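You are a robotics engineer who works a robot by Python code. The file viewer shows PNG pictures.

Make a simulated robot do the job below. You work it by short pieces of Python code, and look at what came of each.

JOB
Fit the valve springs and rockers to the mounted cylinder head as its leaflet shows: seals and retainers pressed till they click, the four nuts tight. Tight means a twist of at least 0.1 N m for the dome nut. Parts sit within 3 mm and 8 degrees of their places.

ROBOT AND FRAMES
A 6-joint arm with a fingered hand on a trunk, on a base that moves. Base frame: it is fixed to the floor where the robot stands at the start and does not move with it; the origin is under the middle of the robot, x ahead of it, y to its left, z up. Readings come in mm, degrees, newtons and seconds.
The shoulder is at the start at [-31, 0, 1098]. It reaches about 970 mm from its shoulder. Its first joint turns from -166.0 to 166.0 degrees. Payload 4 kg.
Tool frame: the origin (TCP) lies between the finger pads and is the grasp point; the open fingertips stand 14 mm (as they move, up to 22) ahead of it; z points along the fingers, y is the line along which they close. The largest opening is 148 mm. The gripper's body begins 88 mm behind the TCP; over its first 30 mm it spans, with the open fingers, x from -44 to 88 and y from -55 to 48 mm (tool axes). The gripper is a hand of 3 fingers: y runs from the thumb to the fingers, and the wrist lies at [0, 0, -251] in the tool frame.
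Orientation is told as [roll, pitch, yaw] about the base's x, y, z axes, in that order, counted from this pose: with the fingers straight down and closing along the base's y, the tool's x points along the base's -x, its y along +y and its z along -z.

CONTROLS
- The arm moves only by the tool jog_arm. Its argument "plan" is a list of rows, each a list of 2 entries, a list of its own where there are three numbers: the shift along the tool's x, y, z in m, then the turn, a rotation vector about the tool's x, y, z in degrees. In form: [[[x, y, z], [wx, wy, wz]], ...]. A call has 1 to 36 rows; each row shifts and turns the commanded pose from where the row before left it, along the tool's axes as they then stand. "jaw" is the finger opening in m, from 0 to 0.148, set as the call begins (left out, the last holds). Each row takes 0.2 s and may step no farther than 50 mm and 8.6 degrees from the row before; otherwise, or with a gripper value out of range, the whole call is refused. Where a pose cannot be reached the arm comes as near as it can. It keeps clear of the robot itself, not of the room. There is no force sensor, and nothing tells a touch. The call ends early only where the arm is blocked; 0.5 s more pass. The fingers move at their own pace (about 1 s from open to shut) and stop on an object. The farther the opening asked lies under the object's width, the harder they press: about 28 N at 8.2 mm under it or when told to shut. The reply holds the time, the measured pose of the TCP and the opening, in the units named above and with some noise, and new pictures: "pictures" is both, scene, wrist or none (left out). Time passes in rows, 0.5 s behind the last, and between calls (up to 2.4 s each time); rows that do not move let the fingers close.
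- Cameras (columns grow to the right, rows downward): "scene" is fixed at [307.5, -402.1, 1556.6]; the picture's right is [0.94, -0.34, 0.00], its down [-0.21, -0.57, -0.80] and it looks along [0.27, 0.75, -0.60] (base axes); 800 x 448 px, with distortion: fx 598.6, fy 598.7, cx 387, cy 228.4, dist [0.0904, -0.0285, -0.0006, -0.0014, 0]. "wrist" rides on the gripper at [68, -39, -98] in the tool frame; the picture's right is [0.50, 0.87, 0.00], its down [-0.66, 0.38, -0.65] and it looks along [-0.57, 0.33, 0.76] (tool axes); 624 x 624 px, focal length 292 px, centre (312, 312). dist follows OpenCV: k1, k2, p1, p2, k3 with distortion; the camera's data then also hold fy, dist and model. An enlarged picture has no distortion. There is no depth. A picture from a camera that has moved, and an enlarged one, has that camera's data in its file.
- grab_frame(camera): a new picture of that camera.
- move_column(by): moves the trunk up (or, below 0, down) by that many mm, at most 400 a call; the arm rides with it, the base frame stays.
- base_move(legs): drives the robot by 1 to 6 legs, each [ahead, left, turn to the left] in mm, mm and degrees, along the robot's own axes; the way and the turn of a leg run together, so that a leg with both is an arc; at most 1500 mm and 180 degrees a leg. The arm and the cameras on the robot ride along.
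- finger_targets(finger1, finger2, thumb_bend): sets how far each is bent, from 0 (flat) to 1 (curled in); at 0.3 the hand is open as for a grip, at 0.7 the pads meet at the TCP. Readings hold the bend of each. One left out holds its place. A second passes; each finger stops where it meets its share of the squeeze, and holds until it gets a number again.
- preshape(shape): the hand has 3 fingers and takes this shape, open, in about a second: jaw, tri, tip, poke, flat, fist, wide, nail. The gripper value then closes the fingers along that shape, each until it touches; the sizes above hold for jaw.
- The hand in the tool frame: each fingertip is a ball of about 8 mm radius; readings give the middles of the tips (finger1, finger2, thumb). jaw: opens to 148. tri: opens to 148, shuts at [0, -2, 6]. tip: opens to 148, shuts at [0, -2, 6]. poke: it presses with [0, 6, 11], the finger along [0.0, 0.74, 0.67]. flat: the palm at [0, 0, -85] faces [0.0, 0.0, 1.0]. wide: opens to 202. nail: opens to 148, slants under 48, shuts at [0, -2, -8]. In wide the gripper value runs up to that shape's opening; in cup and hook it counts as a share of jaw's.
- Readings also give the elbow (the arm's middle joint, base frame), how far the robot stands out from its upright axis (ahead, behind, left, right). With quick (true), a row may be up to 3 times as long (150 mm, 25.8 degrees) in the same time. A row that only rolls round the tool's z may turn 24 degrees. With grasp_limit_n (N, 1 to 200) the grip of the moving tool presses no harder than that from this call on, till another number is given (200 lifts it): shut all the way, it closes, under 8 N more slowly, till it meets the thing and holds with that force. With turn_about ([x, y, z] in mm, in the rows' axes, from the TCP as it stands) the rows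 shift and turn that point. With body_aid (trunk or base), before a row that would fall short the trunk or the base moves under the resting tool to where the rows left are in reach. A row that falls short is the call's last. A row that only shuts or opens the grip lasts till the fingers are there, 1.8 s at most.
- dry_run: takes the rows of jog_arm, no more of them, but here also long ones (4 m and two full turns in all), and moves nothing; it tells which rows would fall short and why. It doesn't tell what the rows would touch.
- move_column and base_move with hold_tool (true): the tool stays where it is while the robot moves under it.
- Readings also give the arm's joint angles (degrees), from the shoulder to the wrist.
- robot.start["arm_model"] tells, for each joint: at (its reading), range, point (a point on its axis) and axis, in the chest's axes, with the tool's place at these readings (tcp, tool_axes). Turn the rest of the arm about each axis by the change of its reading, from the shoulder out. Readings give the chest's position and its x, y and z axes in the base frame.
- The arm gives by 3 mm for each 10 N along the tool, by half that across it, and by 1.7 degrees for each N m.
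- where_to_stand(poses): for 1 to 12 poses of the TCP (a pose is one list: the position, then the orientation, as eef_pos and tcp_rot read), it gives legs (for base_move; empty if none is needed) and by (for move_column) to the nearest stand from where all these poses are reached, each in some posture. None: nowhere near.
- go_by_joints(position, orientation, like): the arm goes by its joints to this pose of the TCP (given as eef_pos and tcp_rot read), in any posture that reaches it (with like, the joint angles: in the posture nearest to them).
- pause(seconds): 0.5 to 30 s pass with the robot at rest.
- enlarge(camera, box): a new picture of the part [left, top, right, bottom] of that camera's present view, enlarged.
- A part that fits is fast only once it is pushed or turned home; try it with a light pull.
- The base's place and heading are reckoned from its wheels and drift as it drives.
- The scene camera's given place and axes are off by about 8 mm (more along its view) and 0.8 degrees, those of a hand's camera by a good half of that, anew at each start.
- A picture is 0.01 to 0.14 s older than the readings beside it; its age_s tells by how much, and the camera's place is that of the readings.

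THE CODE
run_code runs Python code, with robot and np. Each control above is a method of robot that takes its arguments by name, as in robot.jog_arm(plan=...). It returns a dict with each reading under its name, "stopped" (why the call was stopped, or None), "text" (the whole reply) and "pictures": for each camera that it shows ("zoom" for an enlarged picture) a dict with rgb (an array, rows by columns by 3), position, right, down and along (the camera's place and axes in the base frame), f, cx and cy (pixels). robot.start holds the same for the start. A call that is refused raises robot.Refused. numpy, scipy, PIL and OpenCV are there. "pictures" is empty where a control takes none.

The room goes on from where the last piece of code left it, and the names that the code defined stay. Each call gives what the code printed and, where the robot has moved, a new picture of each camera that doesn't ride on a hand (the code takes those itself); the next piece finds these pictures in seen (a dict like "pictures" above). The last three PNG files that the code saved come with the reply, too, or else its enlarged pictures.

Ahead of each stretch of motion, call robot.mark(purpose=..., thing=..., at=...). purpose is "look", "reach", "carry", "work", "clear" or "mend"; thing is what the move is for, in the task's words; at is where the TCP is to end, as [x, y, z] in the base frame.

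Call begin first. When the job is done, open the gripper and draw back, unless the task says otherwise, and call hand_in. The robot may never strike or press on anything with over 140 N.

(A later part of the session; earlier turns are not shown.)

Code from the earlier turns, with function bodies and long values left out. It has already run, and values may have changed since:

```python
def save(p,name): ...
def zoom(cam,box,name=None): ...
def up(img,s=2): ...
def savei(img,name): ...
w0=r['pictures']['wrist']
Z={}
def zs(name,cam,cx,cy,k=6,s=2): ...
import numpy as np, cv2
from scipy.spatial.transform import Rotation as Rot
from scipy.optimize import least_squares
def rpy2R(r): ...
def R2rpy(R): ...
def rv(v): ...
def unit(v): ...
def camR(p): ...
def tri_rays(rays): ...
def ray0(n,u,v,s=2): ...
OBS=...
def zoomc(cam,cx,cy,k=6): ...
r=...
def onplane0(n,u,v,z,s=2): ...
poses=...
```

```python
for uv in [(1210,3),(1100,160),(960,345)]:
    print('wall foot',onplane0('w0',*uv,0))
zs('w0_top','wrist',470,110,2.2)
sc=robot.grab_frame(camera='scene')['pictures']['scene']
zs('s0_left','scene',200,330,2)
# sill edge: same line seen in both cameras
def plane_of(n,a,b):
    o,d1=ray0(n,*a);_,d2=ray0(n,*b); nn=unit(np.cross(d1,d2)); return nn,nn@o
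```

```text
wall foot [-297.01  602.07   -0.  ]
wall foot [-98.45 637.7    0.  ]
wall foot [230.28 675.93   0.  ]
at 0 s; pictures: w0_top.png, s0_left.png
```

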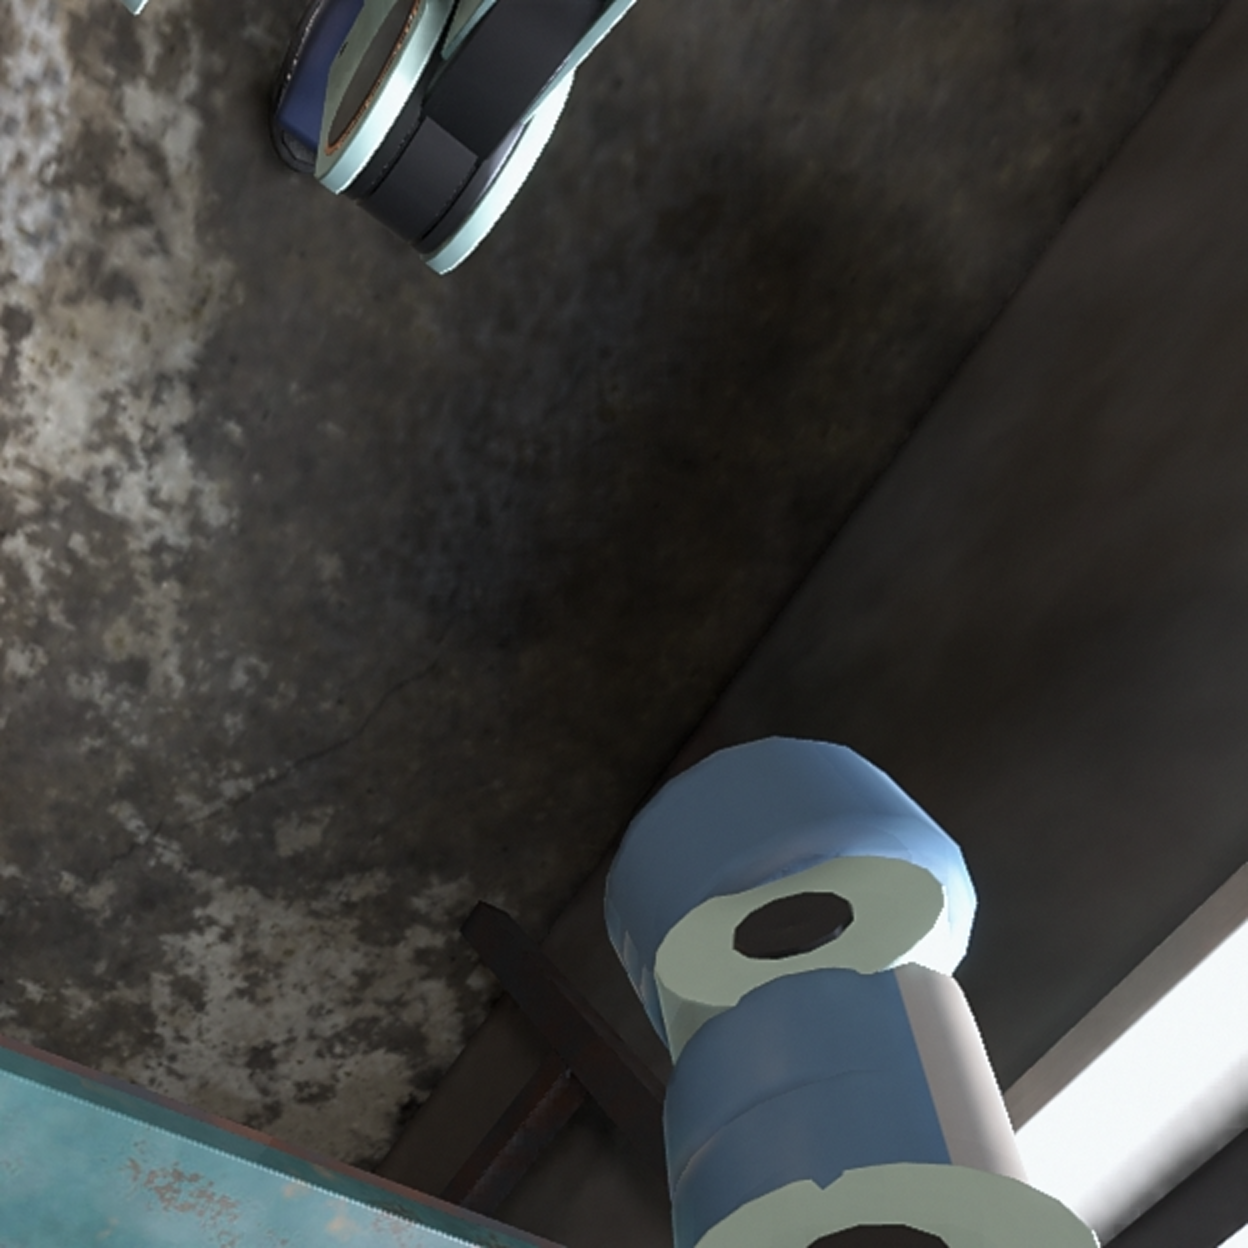

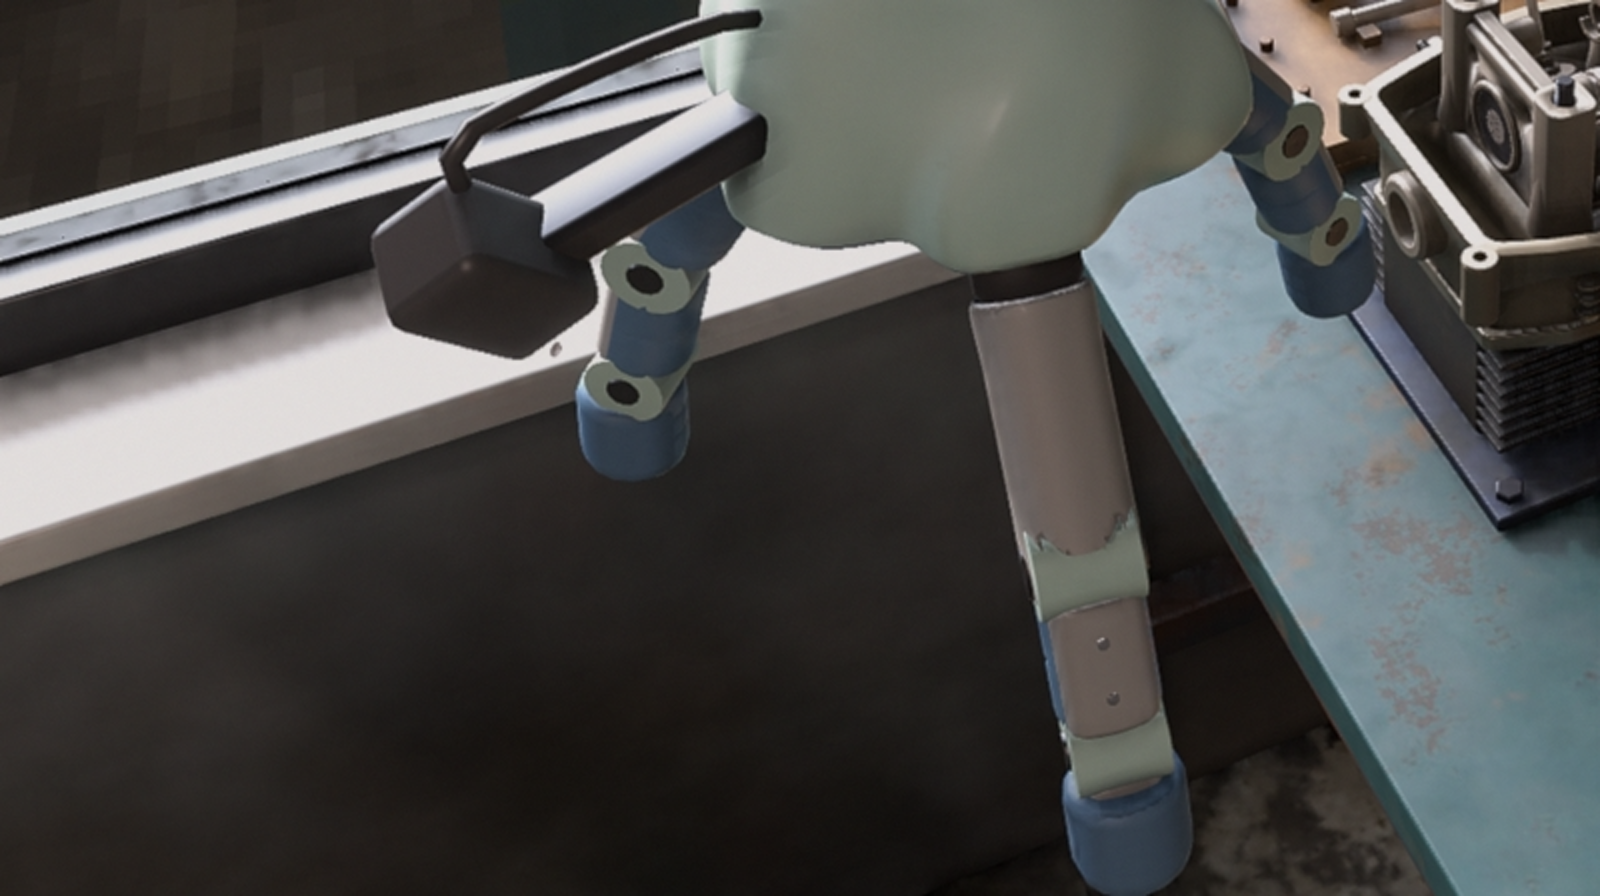

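```python
robot.mark(purpose='reach',thing='spring seat',at=[528,59,1211])
r=robot.base_move(legs=[[190,130,0]])
print(r['text'])
LAST=r
w1=robot.grab_frame(camera='wrist')['pictures']['wrist']; Z['w1']=w1
savei(up(w1['rgb']),'w.png'); print({k:v for k,v in w1.items() if k!='rgb'})
```

```text
time_s: 2.1
eef_pos: [531.4, 62.3, 1211.7]
tcp_rot: [0.0, -0.1, 0.3]
grip_width: 147.9
shape: jaw
bend: [0.3, 0.3, 0.3]
fingertips: [[70.6, 41.5, 5.8], [-71.6, 41.4, 5.8], [0.5, -82.3, 5.9]]
joint angles: [12.9, -10.2, 0.0, 99.7, 2.0, 81.9, -103.0]
elbow: [189.8, 137.4, 1470.8]
trunk travel left (down, up): [-250.0, 67.0]
robot x, y, heading: [194.1, 128.5, 0.2]
stands out: [421.0, 292.0, 344.0, 260.0]
chest position: [132.4, 132.7, 1102.8]
chest axes: [[0.988, 0.0038, -0.1545], [-0.0039, 1.0, -0.0002], [0.1545, 0.0008, 0.988]]
{'position': array([ 463.6,   21.6, 1310.2]), 'right': array([-0.5 ,  0.86, -0.  ]), 'down': array([0.65, 0.38, 0.65]), 'along': array([ 0.57,  0.33, -0.76]), 'f': 292.2, 'cx': 312.0, 'cy': 312.0, 'age_s': 0.027}
at 2 s; pictures: scene, w.png
```

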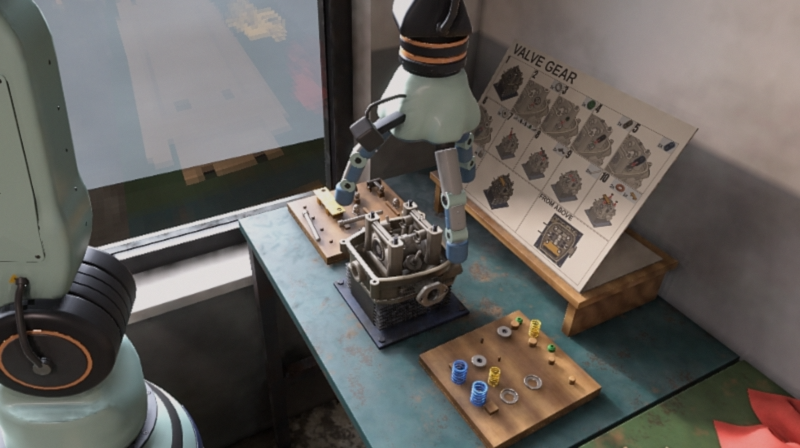

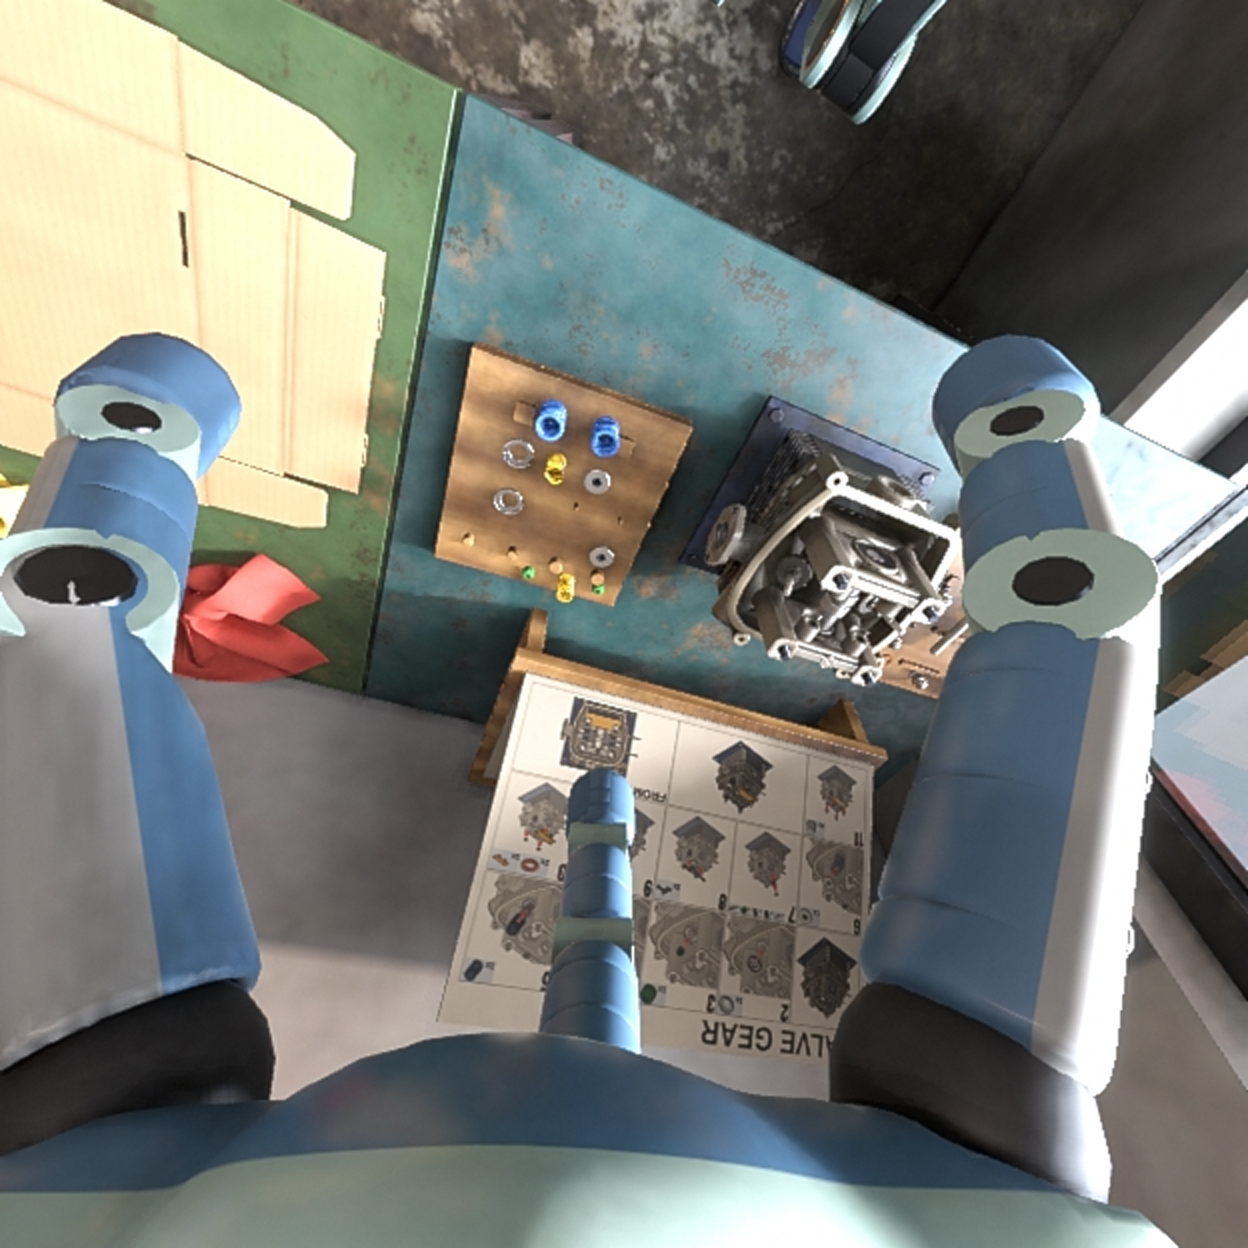

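```python
READ={'w0':robot.start,'w1':LAST}
zs('w1_board','wrist',280,240,4.5); zs('w1_head','wrist',420,292,4.6); zs('s1_b2','scene',335,225,6)
```

```text
at 2 s; pictures: w1_board.png, w1_head.png, s1_b2.png
```

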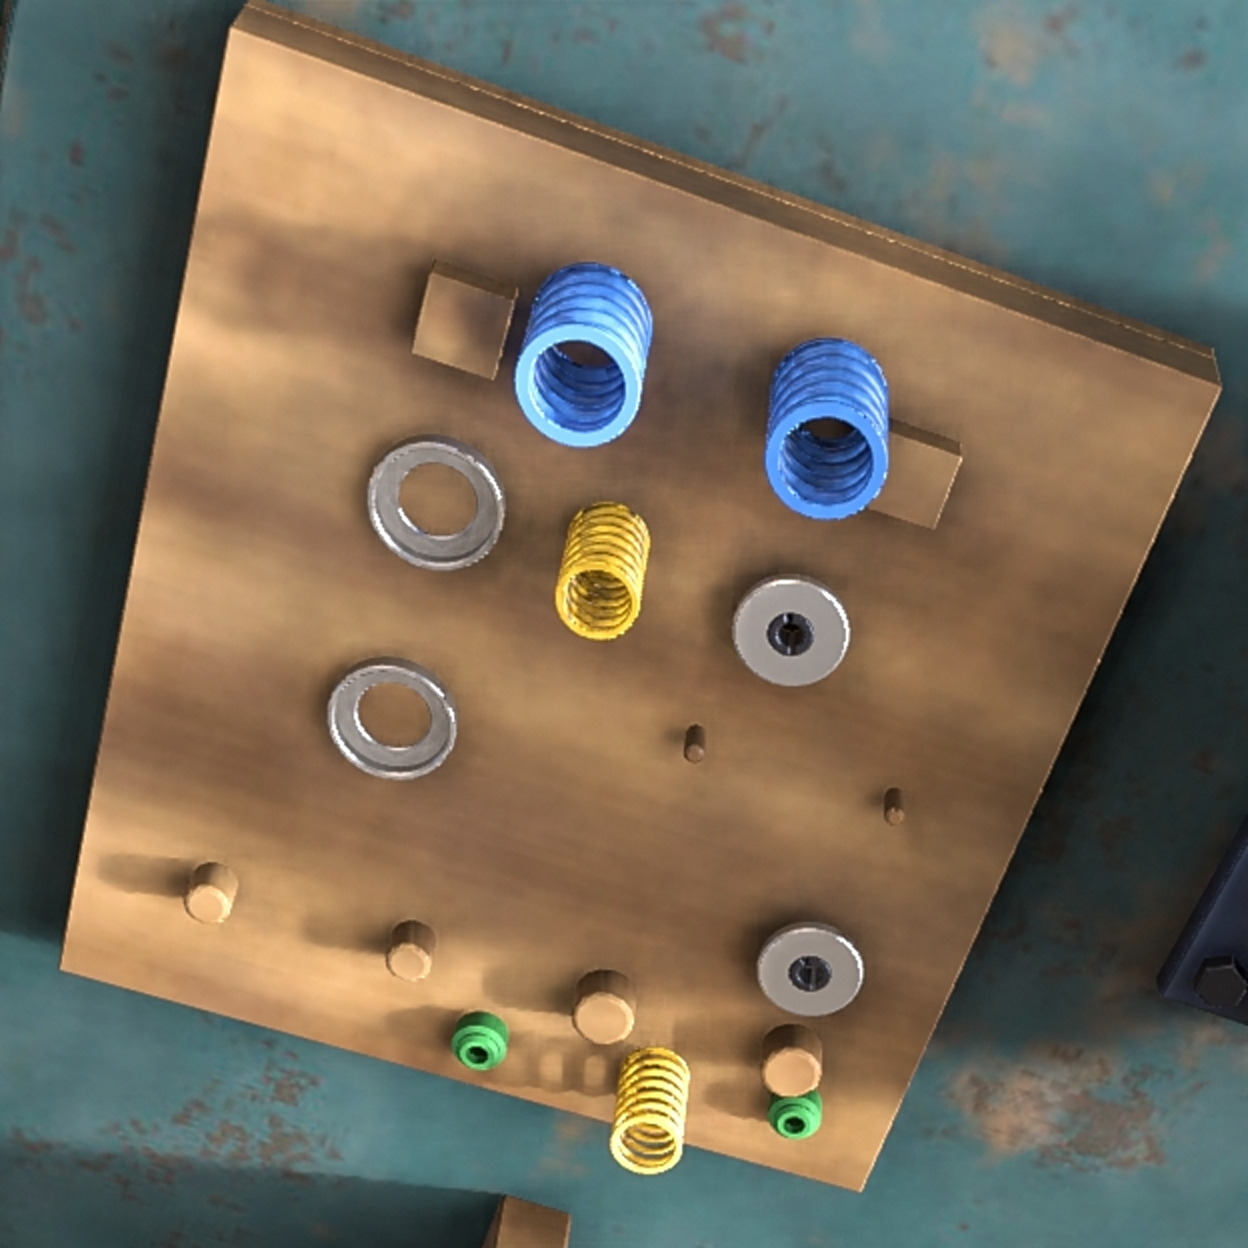

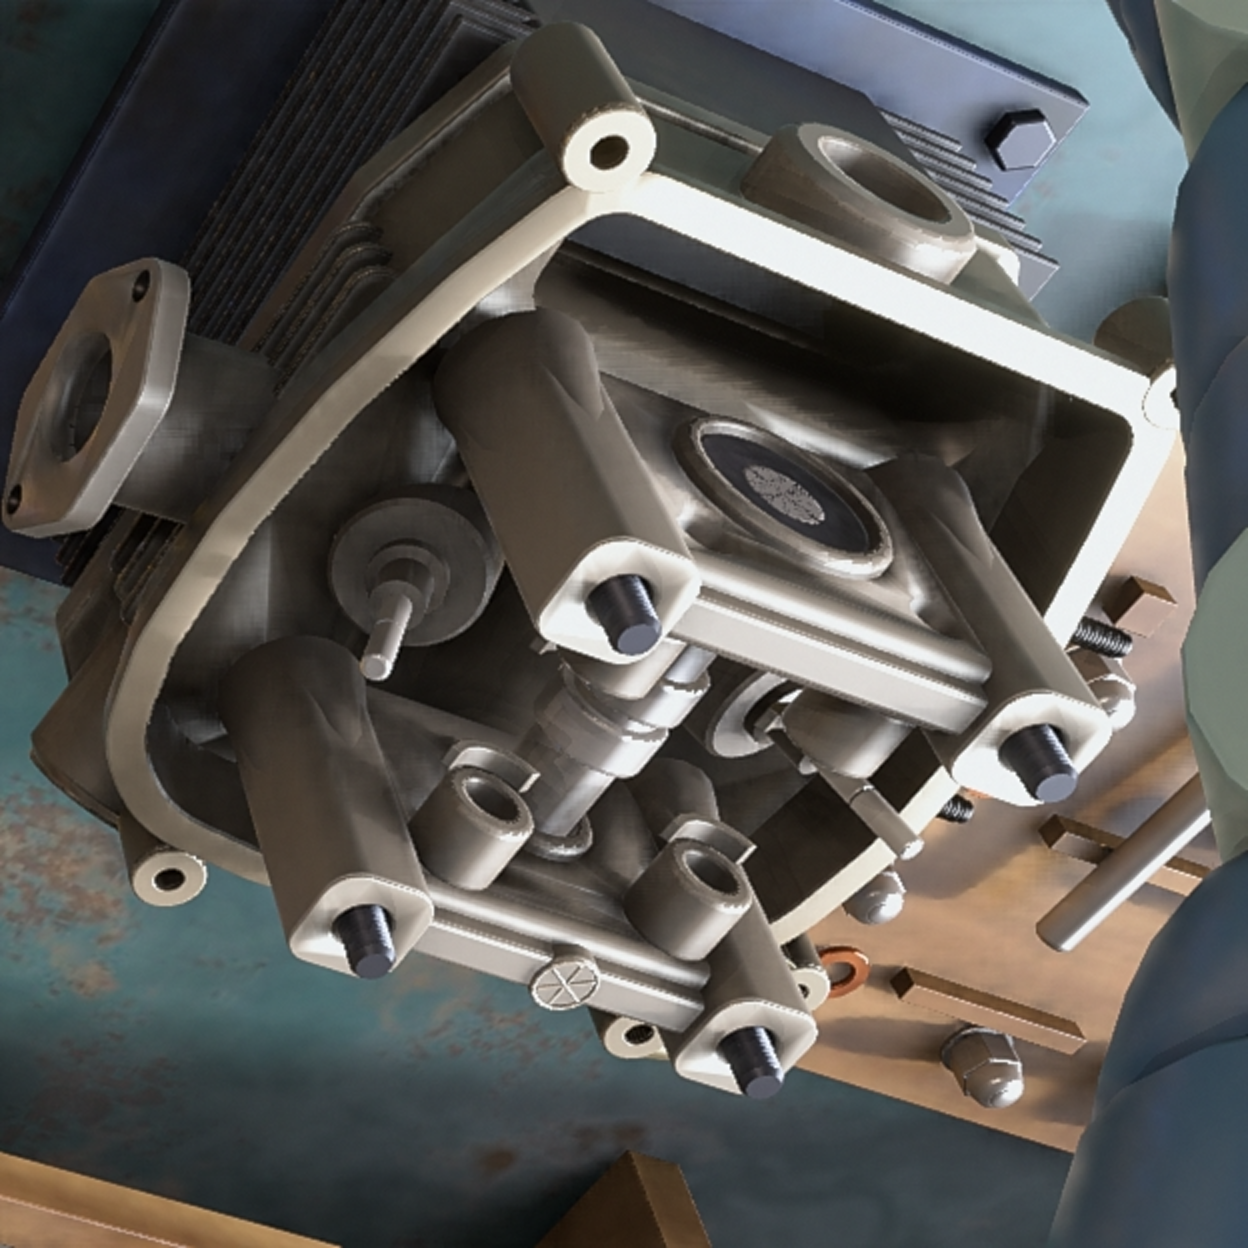

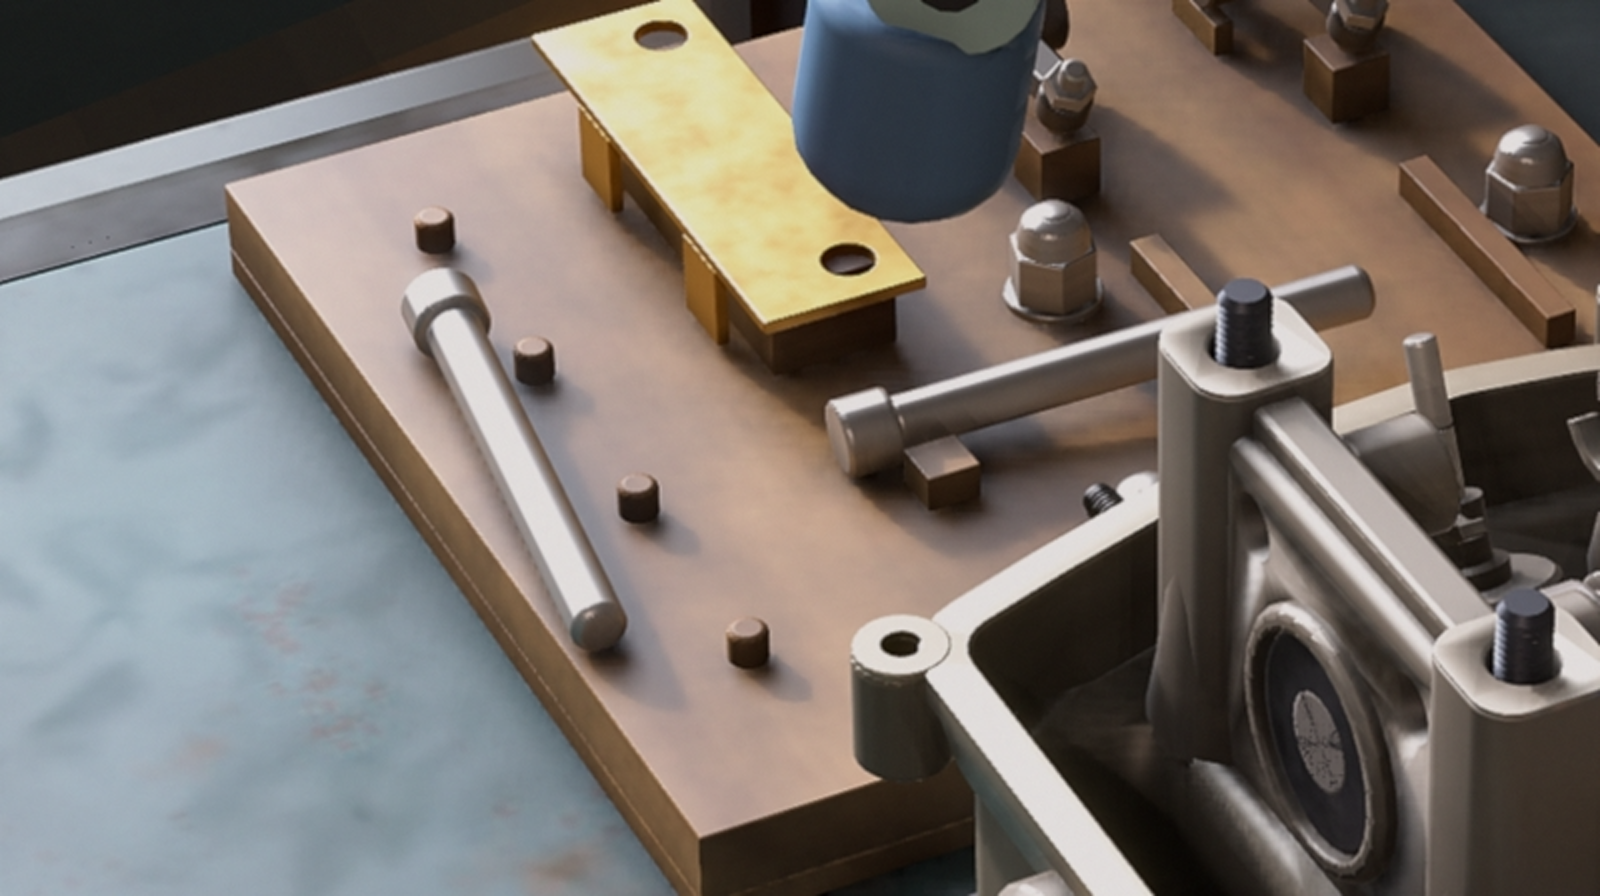

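```python
add={
'w1_head':{'studNR':(639,636),'studNL':(1057,786),'studFR':(373,965),'studFL':(765,1087),'stemR':(376,666),'stemL':(913,849),'earNR':(609,152),'earFR':(169,879),'star':(565,984),'bossR':(491,796),'bossL':(712,868)},
'w1_board':{'seatA':(436,505),'seatB':(392,721),'blueA':(578,386),'blueB':(826,460),'yelA':(598,599),'yelB':(647,1143),'retA':(791,634),'retB':(810,973),'sealA':(478,1052),'sealB':(794,1124),'b1FL':(863,1191),'peg1':(208,902),'peg2':(409,960),'peg3':(603,1016),'peg4':(791,1071),'b1NR':(231,27),'b1NL':(1221,386),'b1FR':(61,968)},
'w0_board':{'b1NR':(253,230),'b1NL':(1164,481),'b1FR':(38,917)},
's0_b1':{'b1NL':(-8,236)},
}
del add['s0_b1']
def addobs(add):
    for n,d in add.items():
        for k,uv in d.items(): OBS.setdefault(k,{})[n]=uv
addobs(add)
ba=r'''
CAL={'sc':np.zeros(6),'wm':np.zeros(6),'fr':{}}
PTS={}
def frame_of(n): return n.split('_')[0]
def campose(n,cal=None):
    cal=cal or CAL
    p=Z[n]; R=camR(p); o=np.array(p['position'],float)
    if n[0]=='s':
        c=cal['sc']; return o+c[3:], R@rv(c[:3])
    c=cal['wm']; o=o+R@c[3:]; R=R@rv(c[:3])
    f=cal['fr'].get(frame_of(n))
    if f is not None: o=o+f[3:]; R=rv(f[:3])@R
    return o,R
def proj(n,X,cal=None,s=2):
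    o,R=campose(n,cal); p=Z[n]; q=(np.asarray(X,float)-o)@R
    return s*np.stack([q[...,0]/q[...,2]*p['f']+p['cx'],q[...,1]/q[...,2]*p['f']+p['cy']],-1)
def ray(n,u,v,s=2,cal=None):
    o,R=campose(n,cal); p=Z[n]
    return o,unit(R@np.array([(u/s-p['cx'])/p['f'],(v/s-p['cy'])/p['f'],1]))
def onplane(n,u,v,z):
    o,d=ray(n,u,v); return o+d*(z-o[2])/d[2]
def onpl(n,u,v,P,N):
    o,d=ray(n,u,v); return o+d*((np.asarray(P)-o)@N)/(d@N)
def tri(o): return tri_rays([ray(n,*uv) for n,uv in o.items()])
def bundle(level=(),verbose=True,sig_t=0.25,sig_r=0.06,extra=None):
    names=[k for k,o in OBS.items() if len({(frame_of(n) if n[0]=='w' else 's') for n in o})>=2]
    frs=sorted({frame_of(n) for k in names for n in OBS[k] if n[0]=='w'})
    x0=np.concatenate([CAL['sc'],CAL['wm']]+[CAL['fr'].get(f,np.zeros(6)) for f in frs]+[tri(OBS[k])[0] for k in names])
    nf=len(frs)
    pics={}
    for i,k in enumerate(names):
        for n,uv in OBS[k].items(): pics.setdefault(n,[]).append((i,uv))
    def unpack(x):
        cal={'sc':x[:6],'wm':x[6:12],'fr':{f:x[12+6*i:18+6*i] for i,f in enumerate(frs)}}
        return cal,x[12+6*nf:].reshape(-1,3)
    def res(x):
        cal,P=unpack(x); r=[]
        for n,l in pics.items():
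            r.append(((proj(n,P[[i for i,_ in l]],cal)-np.array([uv for _,uv in l]))/1.5).ravel())
        r.append(cal['sc']/np.array([.8,.8,.8,10,10,10])); r.append(cal['wm']/np.array([.4,.4,.4,3,3,3]))
        for f in frs:
            r.append(cal['fr'][f]/(np.array([.08,.08,.4,4,4,.5]) if f=='w0' else np.array([sig_r]*3+[sig_t]*3)))
        for g in level:
            z=np.array([P[names.index(k),2] for k in g if k in names]); r.append((z-z.mean())/0.15)
        if extra: r.append(extra(cal,dict(zip(names,P))))
        return np.concatenate(r)
    s=least_squares(res,x0,loss='soft_l1',f_scale=2)
    cal,P=unpack(s.x); CAL['sc']=cal['sc'];CAL['wm']=cal['wm'];CAL['fr'].update(cal['fr']); PTS.update(dict(zip(names,P)))
    sd=np.sqrt(np.diag(np.linalg.inv(s.jac.T@s.jac)))
    print('cost',round(s.cost,1),'n',len(s.fun)-len(s.x)); print('sc',cal['sc'],sd[:6]); print('wm',cal['wm'],sd[6:12])
    for f in frs: print(f,cal['fr'][f])
    if verbose:
        for i,k in enumerate(names):
            e={n:np.round(proj(n,P[i])-np.array(uv),0).tolist() for n,uv in OBS[k].items() if np.abs(proj(n,P[i])-np.array(uv)).max()>3}
            print(k,P[i],sd[12+6*nf+3*i:][:3],e)
'''
open('ba.py','w').write(ba); exec(ba)
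LEVEL=[['studNR','studNL','studFR','studFL'],['peg1','peg2'],['peg3','peg4'],['b1FL','b1NR','b1NL','b1FR'],['seatA','seatB'],['blueA','blueB'],['yelA','yelB'],['retA','retB'],['sealA','sealB'],['bossR','bossL']]
bundle(LEVEL)
```

```text
cost 15.3 n 106
sc [ 0.33  1.21 -0.67  5.67 -8.78  4.05] [0.18 0.32 0.27 4.56 6.56 4.7 ]
wm [ 0.08  0.21  0.15  0.88 -0.28  0.23] [0.17 0.29 0.3  2.96 2.9  2.92]
w0 [ 0.06 -0.    0.07  1.79  1.97  0.1 ]
w1 [-0.03  0.01 -0.   -0.01 -0.   -0.03]
studNR [598.32 278.31 985.28] [4.16 5.36 5.73] {}
studNL [586.98 356.86 985.26] [4.31 6.34 5.74] {}
studFR [671.56 288.83 985.27] [4.83 5.57 5.73] {}
studFL [660.16 367.62 985.26] [4.92 6.55 5.74] {}
stemR [636.92 268.04 955.9 ] [4.49 5.35 6.08] {}
stemL [621.13 376.99 955.77] [4.69 6.73 6.16] {}
earNL [538.22 364.42 929.93] [4.19 6.64 6.53] {}
earNR [554.48 251.87 928.88] [3.89 5.08 6.39] {}
earFR [709.16 285.77 929.67] [5.26 5.73 6.41] {}
star [664.97 329.2  975.19] [4.89 6.12 5.89] {}
bossR [647.34 301.68 959.25] [4.67 5.75 6.06] {}
bossL [640.74 346.82 959.24] [4.73 6.32 6.06] {}
seatA [697.75  54.11 828.04] [4.94 3.96 7.63] {}
seatB [745.28  65.03 828.06] [5.48 4.13 7.63] {}
blueA [651.87  65.22 854.15] [4.46 3.83 7.28] {}
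blueB [641.93 109.89 854.16] [4.39 4.07 7.28] {}
yelA [688.67  86.48 850.89] [4.82 4.04 7.34] {}
yelB [800.58 152.35 850.9 ] [6.18 4.77 7.34] {}
retA [684.76 125.12 833.47] [4.85 4.29 7.56] {}
retB [753.45 167.18 833.49] [5.66 4.78 7.57] {}
sealA [809.08 113.18 833.68] [6.26 4.55 7.59] {}
sealB [791.28 183.64 833.68] [6.11 5.05 7.59] {}
b1FL [807.67 210.66 823.95] [6.38 5.36 7.69] {}
peg1 [801.55  47.35 834.12] [6.12 4.22 7.58] {}
peg2 [793.79  90.15 834.13] [6.04 4.4  7.58] {}
peg3 [785.65 132.64 834.64] [6.   4.6  7.57] {}
peg4 [778.15 175.88 834.68] [5.95 4.94 7.57] {}
b1NR [637.02 -11.17 823.95] [4.35 3.7  7.69] {}
b1NL [603.58 173.24 823.95] [4.18 4.59 7.69] {}
b1FR [841.14  25.92 823.95] [6.72 4.31 7.69] {}
at 2 s; pictures: none, as the robot has not moved
```

```python
def headframe():
    global HO,HR
    c=(PTS['studNR']+PTS['studNL']+PTS['studFR']+PTS['studFL'])/4
    u=(PTS['studFR']+PTS['studFL']-PTS['studNR']-PTS['studNL']); v=(PTS['studNL']+PTS['studFL']-PTS['studNR']-PTS['studFR'])
    a=(np.arctan2(u[1],u[0])+np.arctan2(-v[0],v[1]))/2
    HR=rv([0,0,np.degrees(a)]); HO=c
    print('head',HO,np.degrees(a))
def toH(X): return (np.asarray(X)-HO)@HR
def frH(h): return HO+np.asarray(h,float)@HR.T
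addobs({'s0_head':{'guideR':(993,603),'stepR':(970,642),'padR':(964,651)},
        'w1_head':{'guideR':(398,597),'stepR':(408,574),'padR':(411,571)},
        'w0_head':{'guideR':(477,795),'stepR':(485,763),'padR':(487,757)}})
bundle(LEVEL,False); headframe()
for k in ['studNR','studNL','studFR','studFL','stemR','stemL','guideR','stepR','padR','bossR','bossL','earNL','earNR','earFR','star']: print(k,toH(PTS[k]))
zb=PTS['b1FL'][2]
for k,uv,z in [('rock1',(740,205),zb+13),('rock2',(1030,120),zb+13),('plate',(490,340),zb+13),('shaft',(860,545),zb+10),('nut',(815,400),zb+17),('nut2',(1292,325),zb+17),('corner',(1100,65),zb)]:
    print(k,onplane('s0_b2',*uv,z))
for uv in [(225,187),(700,836),(445,305),(598,625)]: print(onplane('s1_b2',*uv,zb))
for uv in [(465,95),(960,345),(1235,487)]: print('edge',onplane('w1',*uv,zb-18))
print('stand',onplane('w1_board',505,1195,zb-18))
```

```text
cost 44.7 n 115
sc [ 0.27  1.23 -0.73  5.69 -8.57  4.71] [0.18 0.32 0.27 4.55 6.56 4.71]
wm [ 0.07  0.16  0.12  0.87 -0.32  0.27] [0.17 0.29 0.3  2.96 2.9  2.92]
w0 [0.07 0.01 0.05 1.86 1.97 0.18]
w1 [-0.04  0.   -0.   -0.01 -0.   -0.05]
head [629.11 321.87 985.66] 8.282284631194983
studNR [-36.95 -39.57  -0.  ]
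studNL [-36.92  39.57  -0.  ]
studFR [ 36.95 -39.69   0.  ]
studFL [36.92 39.69  0.  ]
stemR [ -0.15 -55.17 -29.47]
stemL [ -0.3   54.49 -29.43]
guideR [  0.23 -44.72 -52.89]
stepR [ -0.62 -41.13 -61.42]
padR [ -0.53 -39.89 -63.57]
bossR [ 14.85 -23.56 -25.98]
bossL [ 14.77  21.92 -25.98]
earNL [-84.35  53.5  -54.88]
earNR [-83.87 -59.17 -56.69]
earFR [ 73.8  -48.11 -55.62]
star [ 36.17   1.04 -10.02]
rock1 [639.01 648.19 837.22]
rock2 [699.08 658.71 837.22]
plate [583.57 620.44 837.22]
shaft [627.61 544.26 834.22]
nut [630.79 578.75 841.22]
nut2 [718.69 574.05 841.22]
corner [725.33 692.18 824.22]
[500.33 659.43 824.22]
[530.95 455.65 824.22]
[528.64 611.24 824.22]
[529.98 513.99 824.22]
edge [502.72 -71.02 806.22]
edge [444.91 326.23 806.22]
edge [399.12 656.05 806.22]
stand [865.81 141.37 806.22]
at 2 s; pictures: none, as the robot has not moved
```

```python
mot=r'''
from scipy.spatial.transform import Slerp
def pose_of(r): return np.array(r['eef_pos'],float),rpy2R(r['tcp_rot'])
def Rz(yaw): return rpy2R([0,0,yaw])
def rows_from(P,start=None):
    p,R=start or CMD; rows=[]
    for q,Q in P:
        rows.append([((q-p)@R/1000).tolist(),np.degrees(Rot.from_matrix(R.T@Q).as_rotvec()).tolist()]); p,R=q,Q
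    return rows
def ang(A,B): return np.degrees(np.linalg.norm(Rot.from_matrix(A.T@B).as_rotvec()))
def path(wps,v=36,w=7.5,blend=25,start=None,ease=True,vend=None):
    """poses, one a row, through the waypoints with rounded corners and eased ends"""
    W=[start or CMD]+[(np.array(p,float),R) for p,R in wps]
    ps=[];qs=[]
    for (a,A),(b,B) in zip(W[:-1],W[1:]):
        n=max(2,int(np.ceil(max(np.linalg.norm(b-a)/v,ang(A,B)/w)*40)))
        t=np.arange(n)/n; ps.append(a+np.outer(t,b-a)); qs.append(Slerp([0,1],Rot.from_matrix([A,B]))(t).as_quat())
    ps=np.vstack(ps+[W[-1][0]]); qs=np.vstack(qs+[Rot.from_matrix(W[-1][1]).as_quat()])
    for i in range(1,len(qs)):
        if qs[i]@qs[i-1]<0: qs[i]*=-1
    k=max(1,int(blend/v*40)) if ease else 1
    if k>1:
        ker=np.ones(2*k+1)/(2*k+1)
        sm=lambda A: np.stack([np.convolve(np.concatenate([np.full(2*k,A[0,j]),A[:,j],np.full(2*k,A[-1,j])]),ker,'valid') for j in range(A.shape[1])],1)
        ps=sm(ps);qs=sm(qs)
    n=max(1,int(np.ceil((len(ps)-1)/40-1e-6))); idx=np.round(np.linspace(0,len(ps)-1,n+1)).astype(int)[1:]
    return [(ps[i],Rot.from_quat(qs[i]).as_matrix()) for i in idx]
def line(p,R=None,step=4,w=4,start=None):
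    a,A=start or CMD; p=np.array(p,float); R=A if R is None else R
    n=max(1,int(np.ceil(max(np.linalg.norm(p-a)/step,ang(A,R)/w)-1e-6))); s=Slerp([0,1],Rot.from_matrix([A,R]))
    return [(a+(p-a)*t,s(t).as_matrix()) for t in np.arange(1,n+1)/n]
def report(r):
    p,R=pose_of(r); d=(p-CMD[0])@CMD[1]; e=np.degrees(Rot.from_matrix(CMD[1].T@R).as_rotvec())
    print('t',r['time_s'],'pos',p,'rot',r['tcp_rot'],'grip',r['grip_width'],'| meas-cmd (tool)',d,e,'stopped',r['stopped'])
def run(P,**kw):
    global CMD,LAST
    for i in range(0,len(P),36):
        Q=P[i:i+36]
        r=robot.jog_arm(plan=rows_from(Q),**kw); CMD=Q[-1]; LAST=r; LOG.append((CMD,r['eef_pos'],r['tcp_rot'],r['grip_width'])); report(r)
        kw.pop('jaw',None)
        if r['stopped']: print(r['text']); raise RuntimeError('stopped')
    return r
def hold(n=1): return [CMD]*n
def sync():
    global CMD
    CMD=pose_of(LAST)
def dry(P):
    r=robot.dry_run(plan=rows_from(P[:36])); print(r['text'].split('\n')[0] if 'every row' in r['text'] else r['text']); return r
NW=[1]
def wframe(show=True):
    NW[0]+=1; n='w%d'%NW[0]; Z[n]=robot.grab_frame(camera='wrist')['pictures']['wrist']; READ[n]=LAST; CMDS[n]=CMD
    if show: savei(up(Z[n]['rgb']),n+'.png')
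    print('frame',n); return n
def cur(): return 'w%d'%NW[0]
def wz(tag,X,k=6):
    uv=proj(cur(),X,s=1); return zs(cur()+'_'+tag,'wrist',uv[0],uv[1],k)
NS=[1]
def sz(tag,X,k=6):
    NS[0]+=1; Z['s_full']=sc; uv=proj('s_full',X,s=1); n='s%d_%s'%(NS[0],tag); zs(n,'scene',uv[0],uv[1],k); print(n); return n
def tool(x): p,R=pose_of(LAST); return p+R@np.array(x,float)
def intool(X,r=None): p,R=pose_of(r or LAST); return (np.asarray(X)-p)@R
'''
open('mot.py','w').write(mot); exec(mot)
LOG=[];CMDS={}
sync()
tgt=PTS['seatB']+[0,0,75]
P=path([(tgt,Rz(68))]); print(len(P)); dry(P)
robot.mark(purpose='reach',thing='spring seat',at=tgt.tolist())
r=robot.preshape(shape='nail'); print(r['text']); LAST=r
r=run(P,jaw=0.040); print(r['text'])
wframe(); sz('hand',tool([0,0,-20]),4)
```

```text
12
every row is in reach
time_s: 3.0
eef_pos: [531.2, 62.3, 1211.8]
tcp_rot: [0.0, -0.1, 0.3]
grip_width: 147.9
shape: nail
bend: [0.3, 0.3, 0.3]
fingertips: [[70.6, 41.5, 5.8], [-71.6, 41.4, 5.8], [0.5, -82.3, 5.9]]
joint angles: [12.9, -10.2, 0.0, 99.7, 2.0, 81.9, -103.0]
elbow: [190.8, 139.8, 1475.2]
trunk travel left (down, up): [-250.0, 67.0]
robot x, y, heading: [194.4, 128.7, 0.2]
stands out: [421.0, 293.0, 344.0, 260.0]
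chest position: [132.3, 132.7, 1102.8]
chest axes: [[0.988, 0.0039, -0.1542], [-0.0039, 1.0, 0.0], [0.1542, 0.0006, 0.988]]
t 5.9 pos [742.8  66.2 902.1] rot [0.1, 0.2, 67.8] grip 39.3 | meas-cmd (tool) [-0.53  3.23  1.11] [-0.1  0.2  0.2] stopped None
time_s: 5.9
eef_pos: [742.8, 66.2, 902.1]
tcp_rot: [0.1, 0.2, 67.8]
grip_width: 39.3
shape: nail
bend: [0.64, 0.64, 0.52]
fingertips: [[23.5, 13.4, -8.9], [-23.0, 14.4, -9.4], [0.4, -27.9, -8.2]]
joint angles: [6.9, 36.1, 0.0, 83.3, 1.1, 51.9, -164.9]
elbow: [451.6, 103.0, 1336.3]
joints allow a turn about the tool's z of: [330.0, 0.0]
trunk travel left (down, up): [-250.0, 67.0]
robot x, y, heading: [194.4, 128.7, 0.2]
stands out: [625.0, 293.0, 344.0, 260.0]
chest position: [132.2, 132.7, 1102.8]
chest axes: [[0.9881, 0.0039, -0.154], [-0.0039, 1.0, 0.0], [0.154, 0.0006, 0.9881]]
frame w2
s2_hand
at 6 s; pictures: scene, w2.png, s2_hand.png
```

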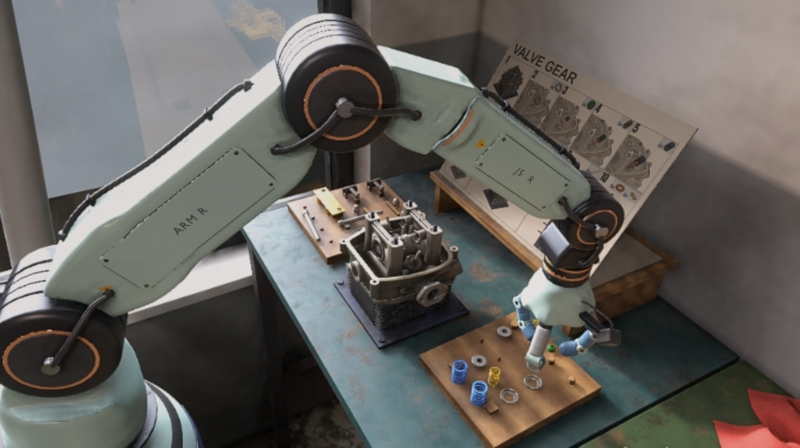

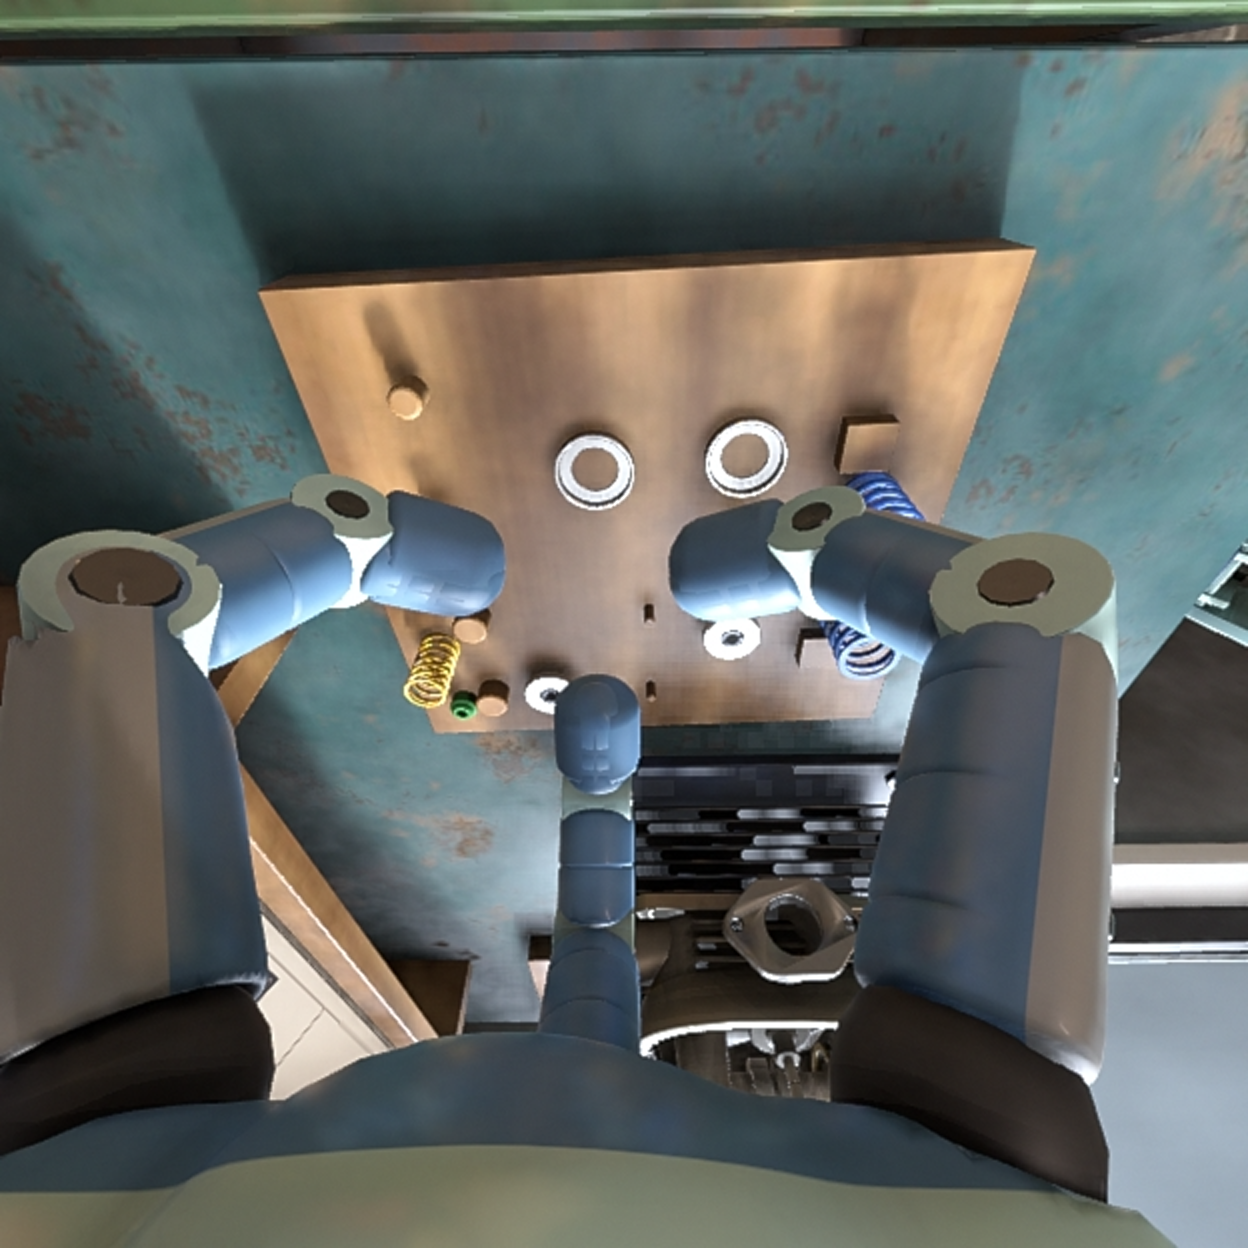

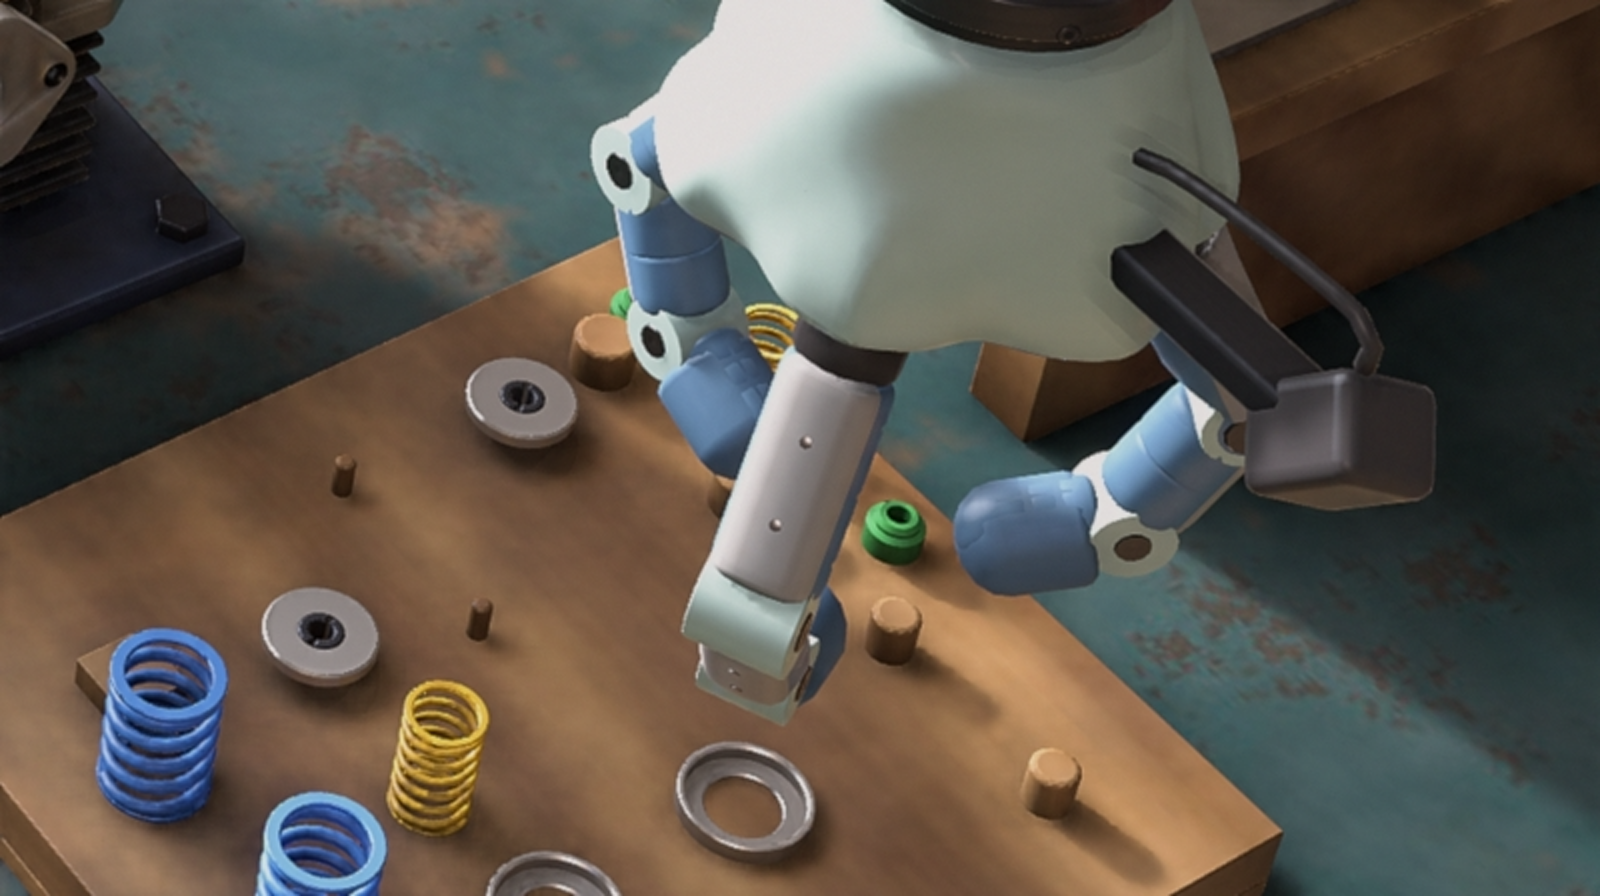

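```python
zs('w2_a','wrist',335,230,4.5); zs('w2_b','wrist',255,325,5); zs('w2_c','wrist',395,335,5)
```

```text
at 6 s; pictures: w2_a.png, w2_b.png, w2_c.png
```

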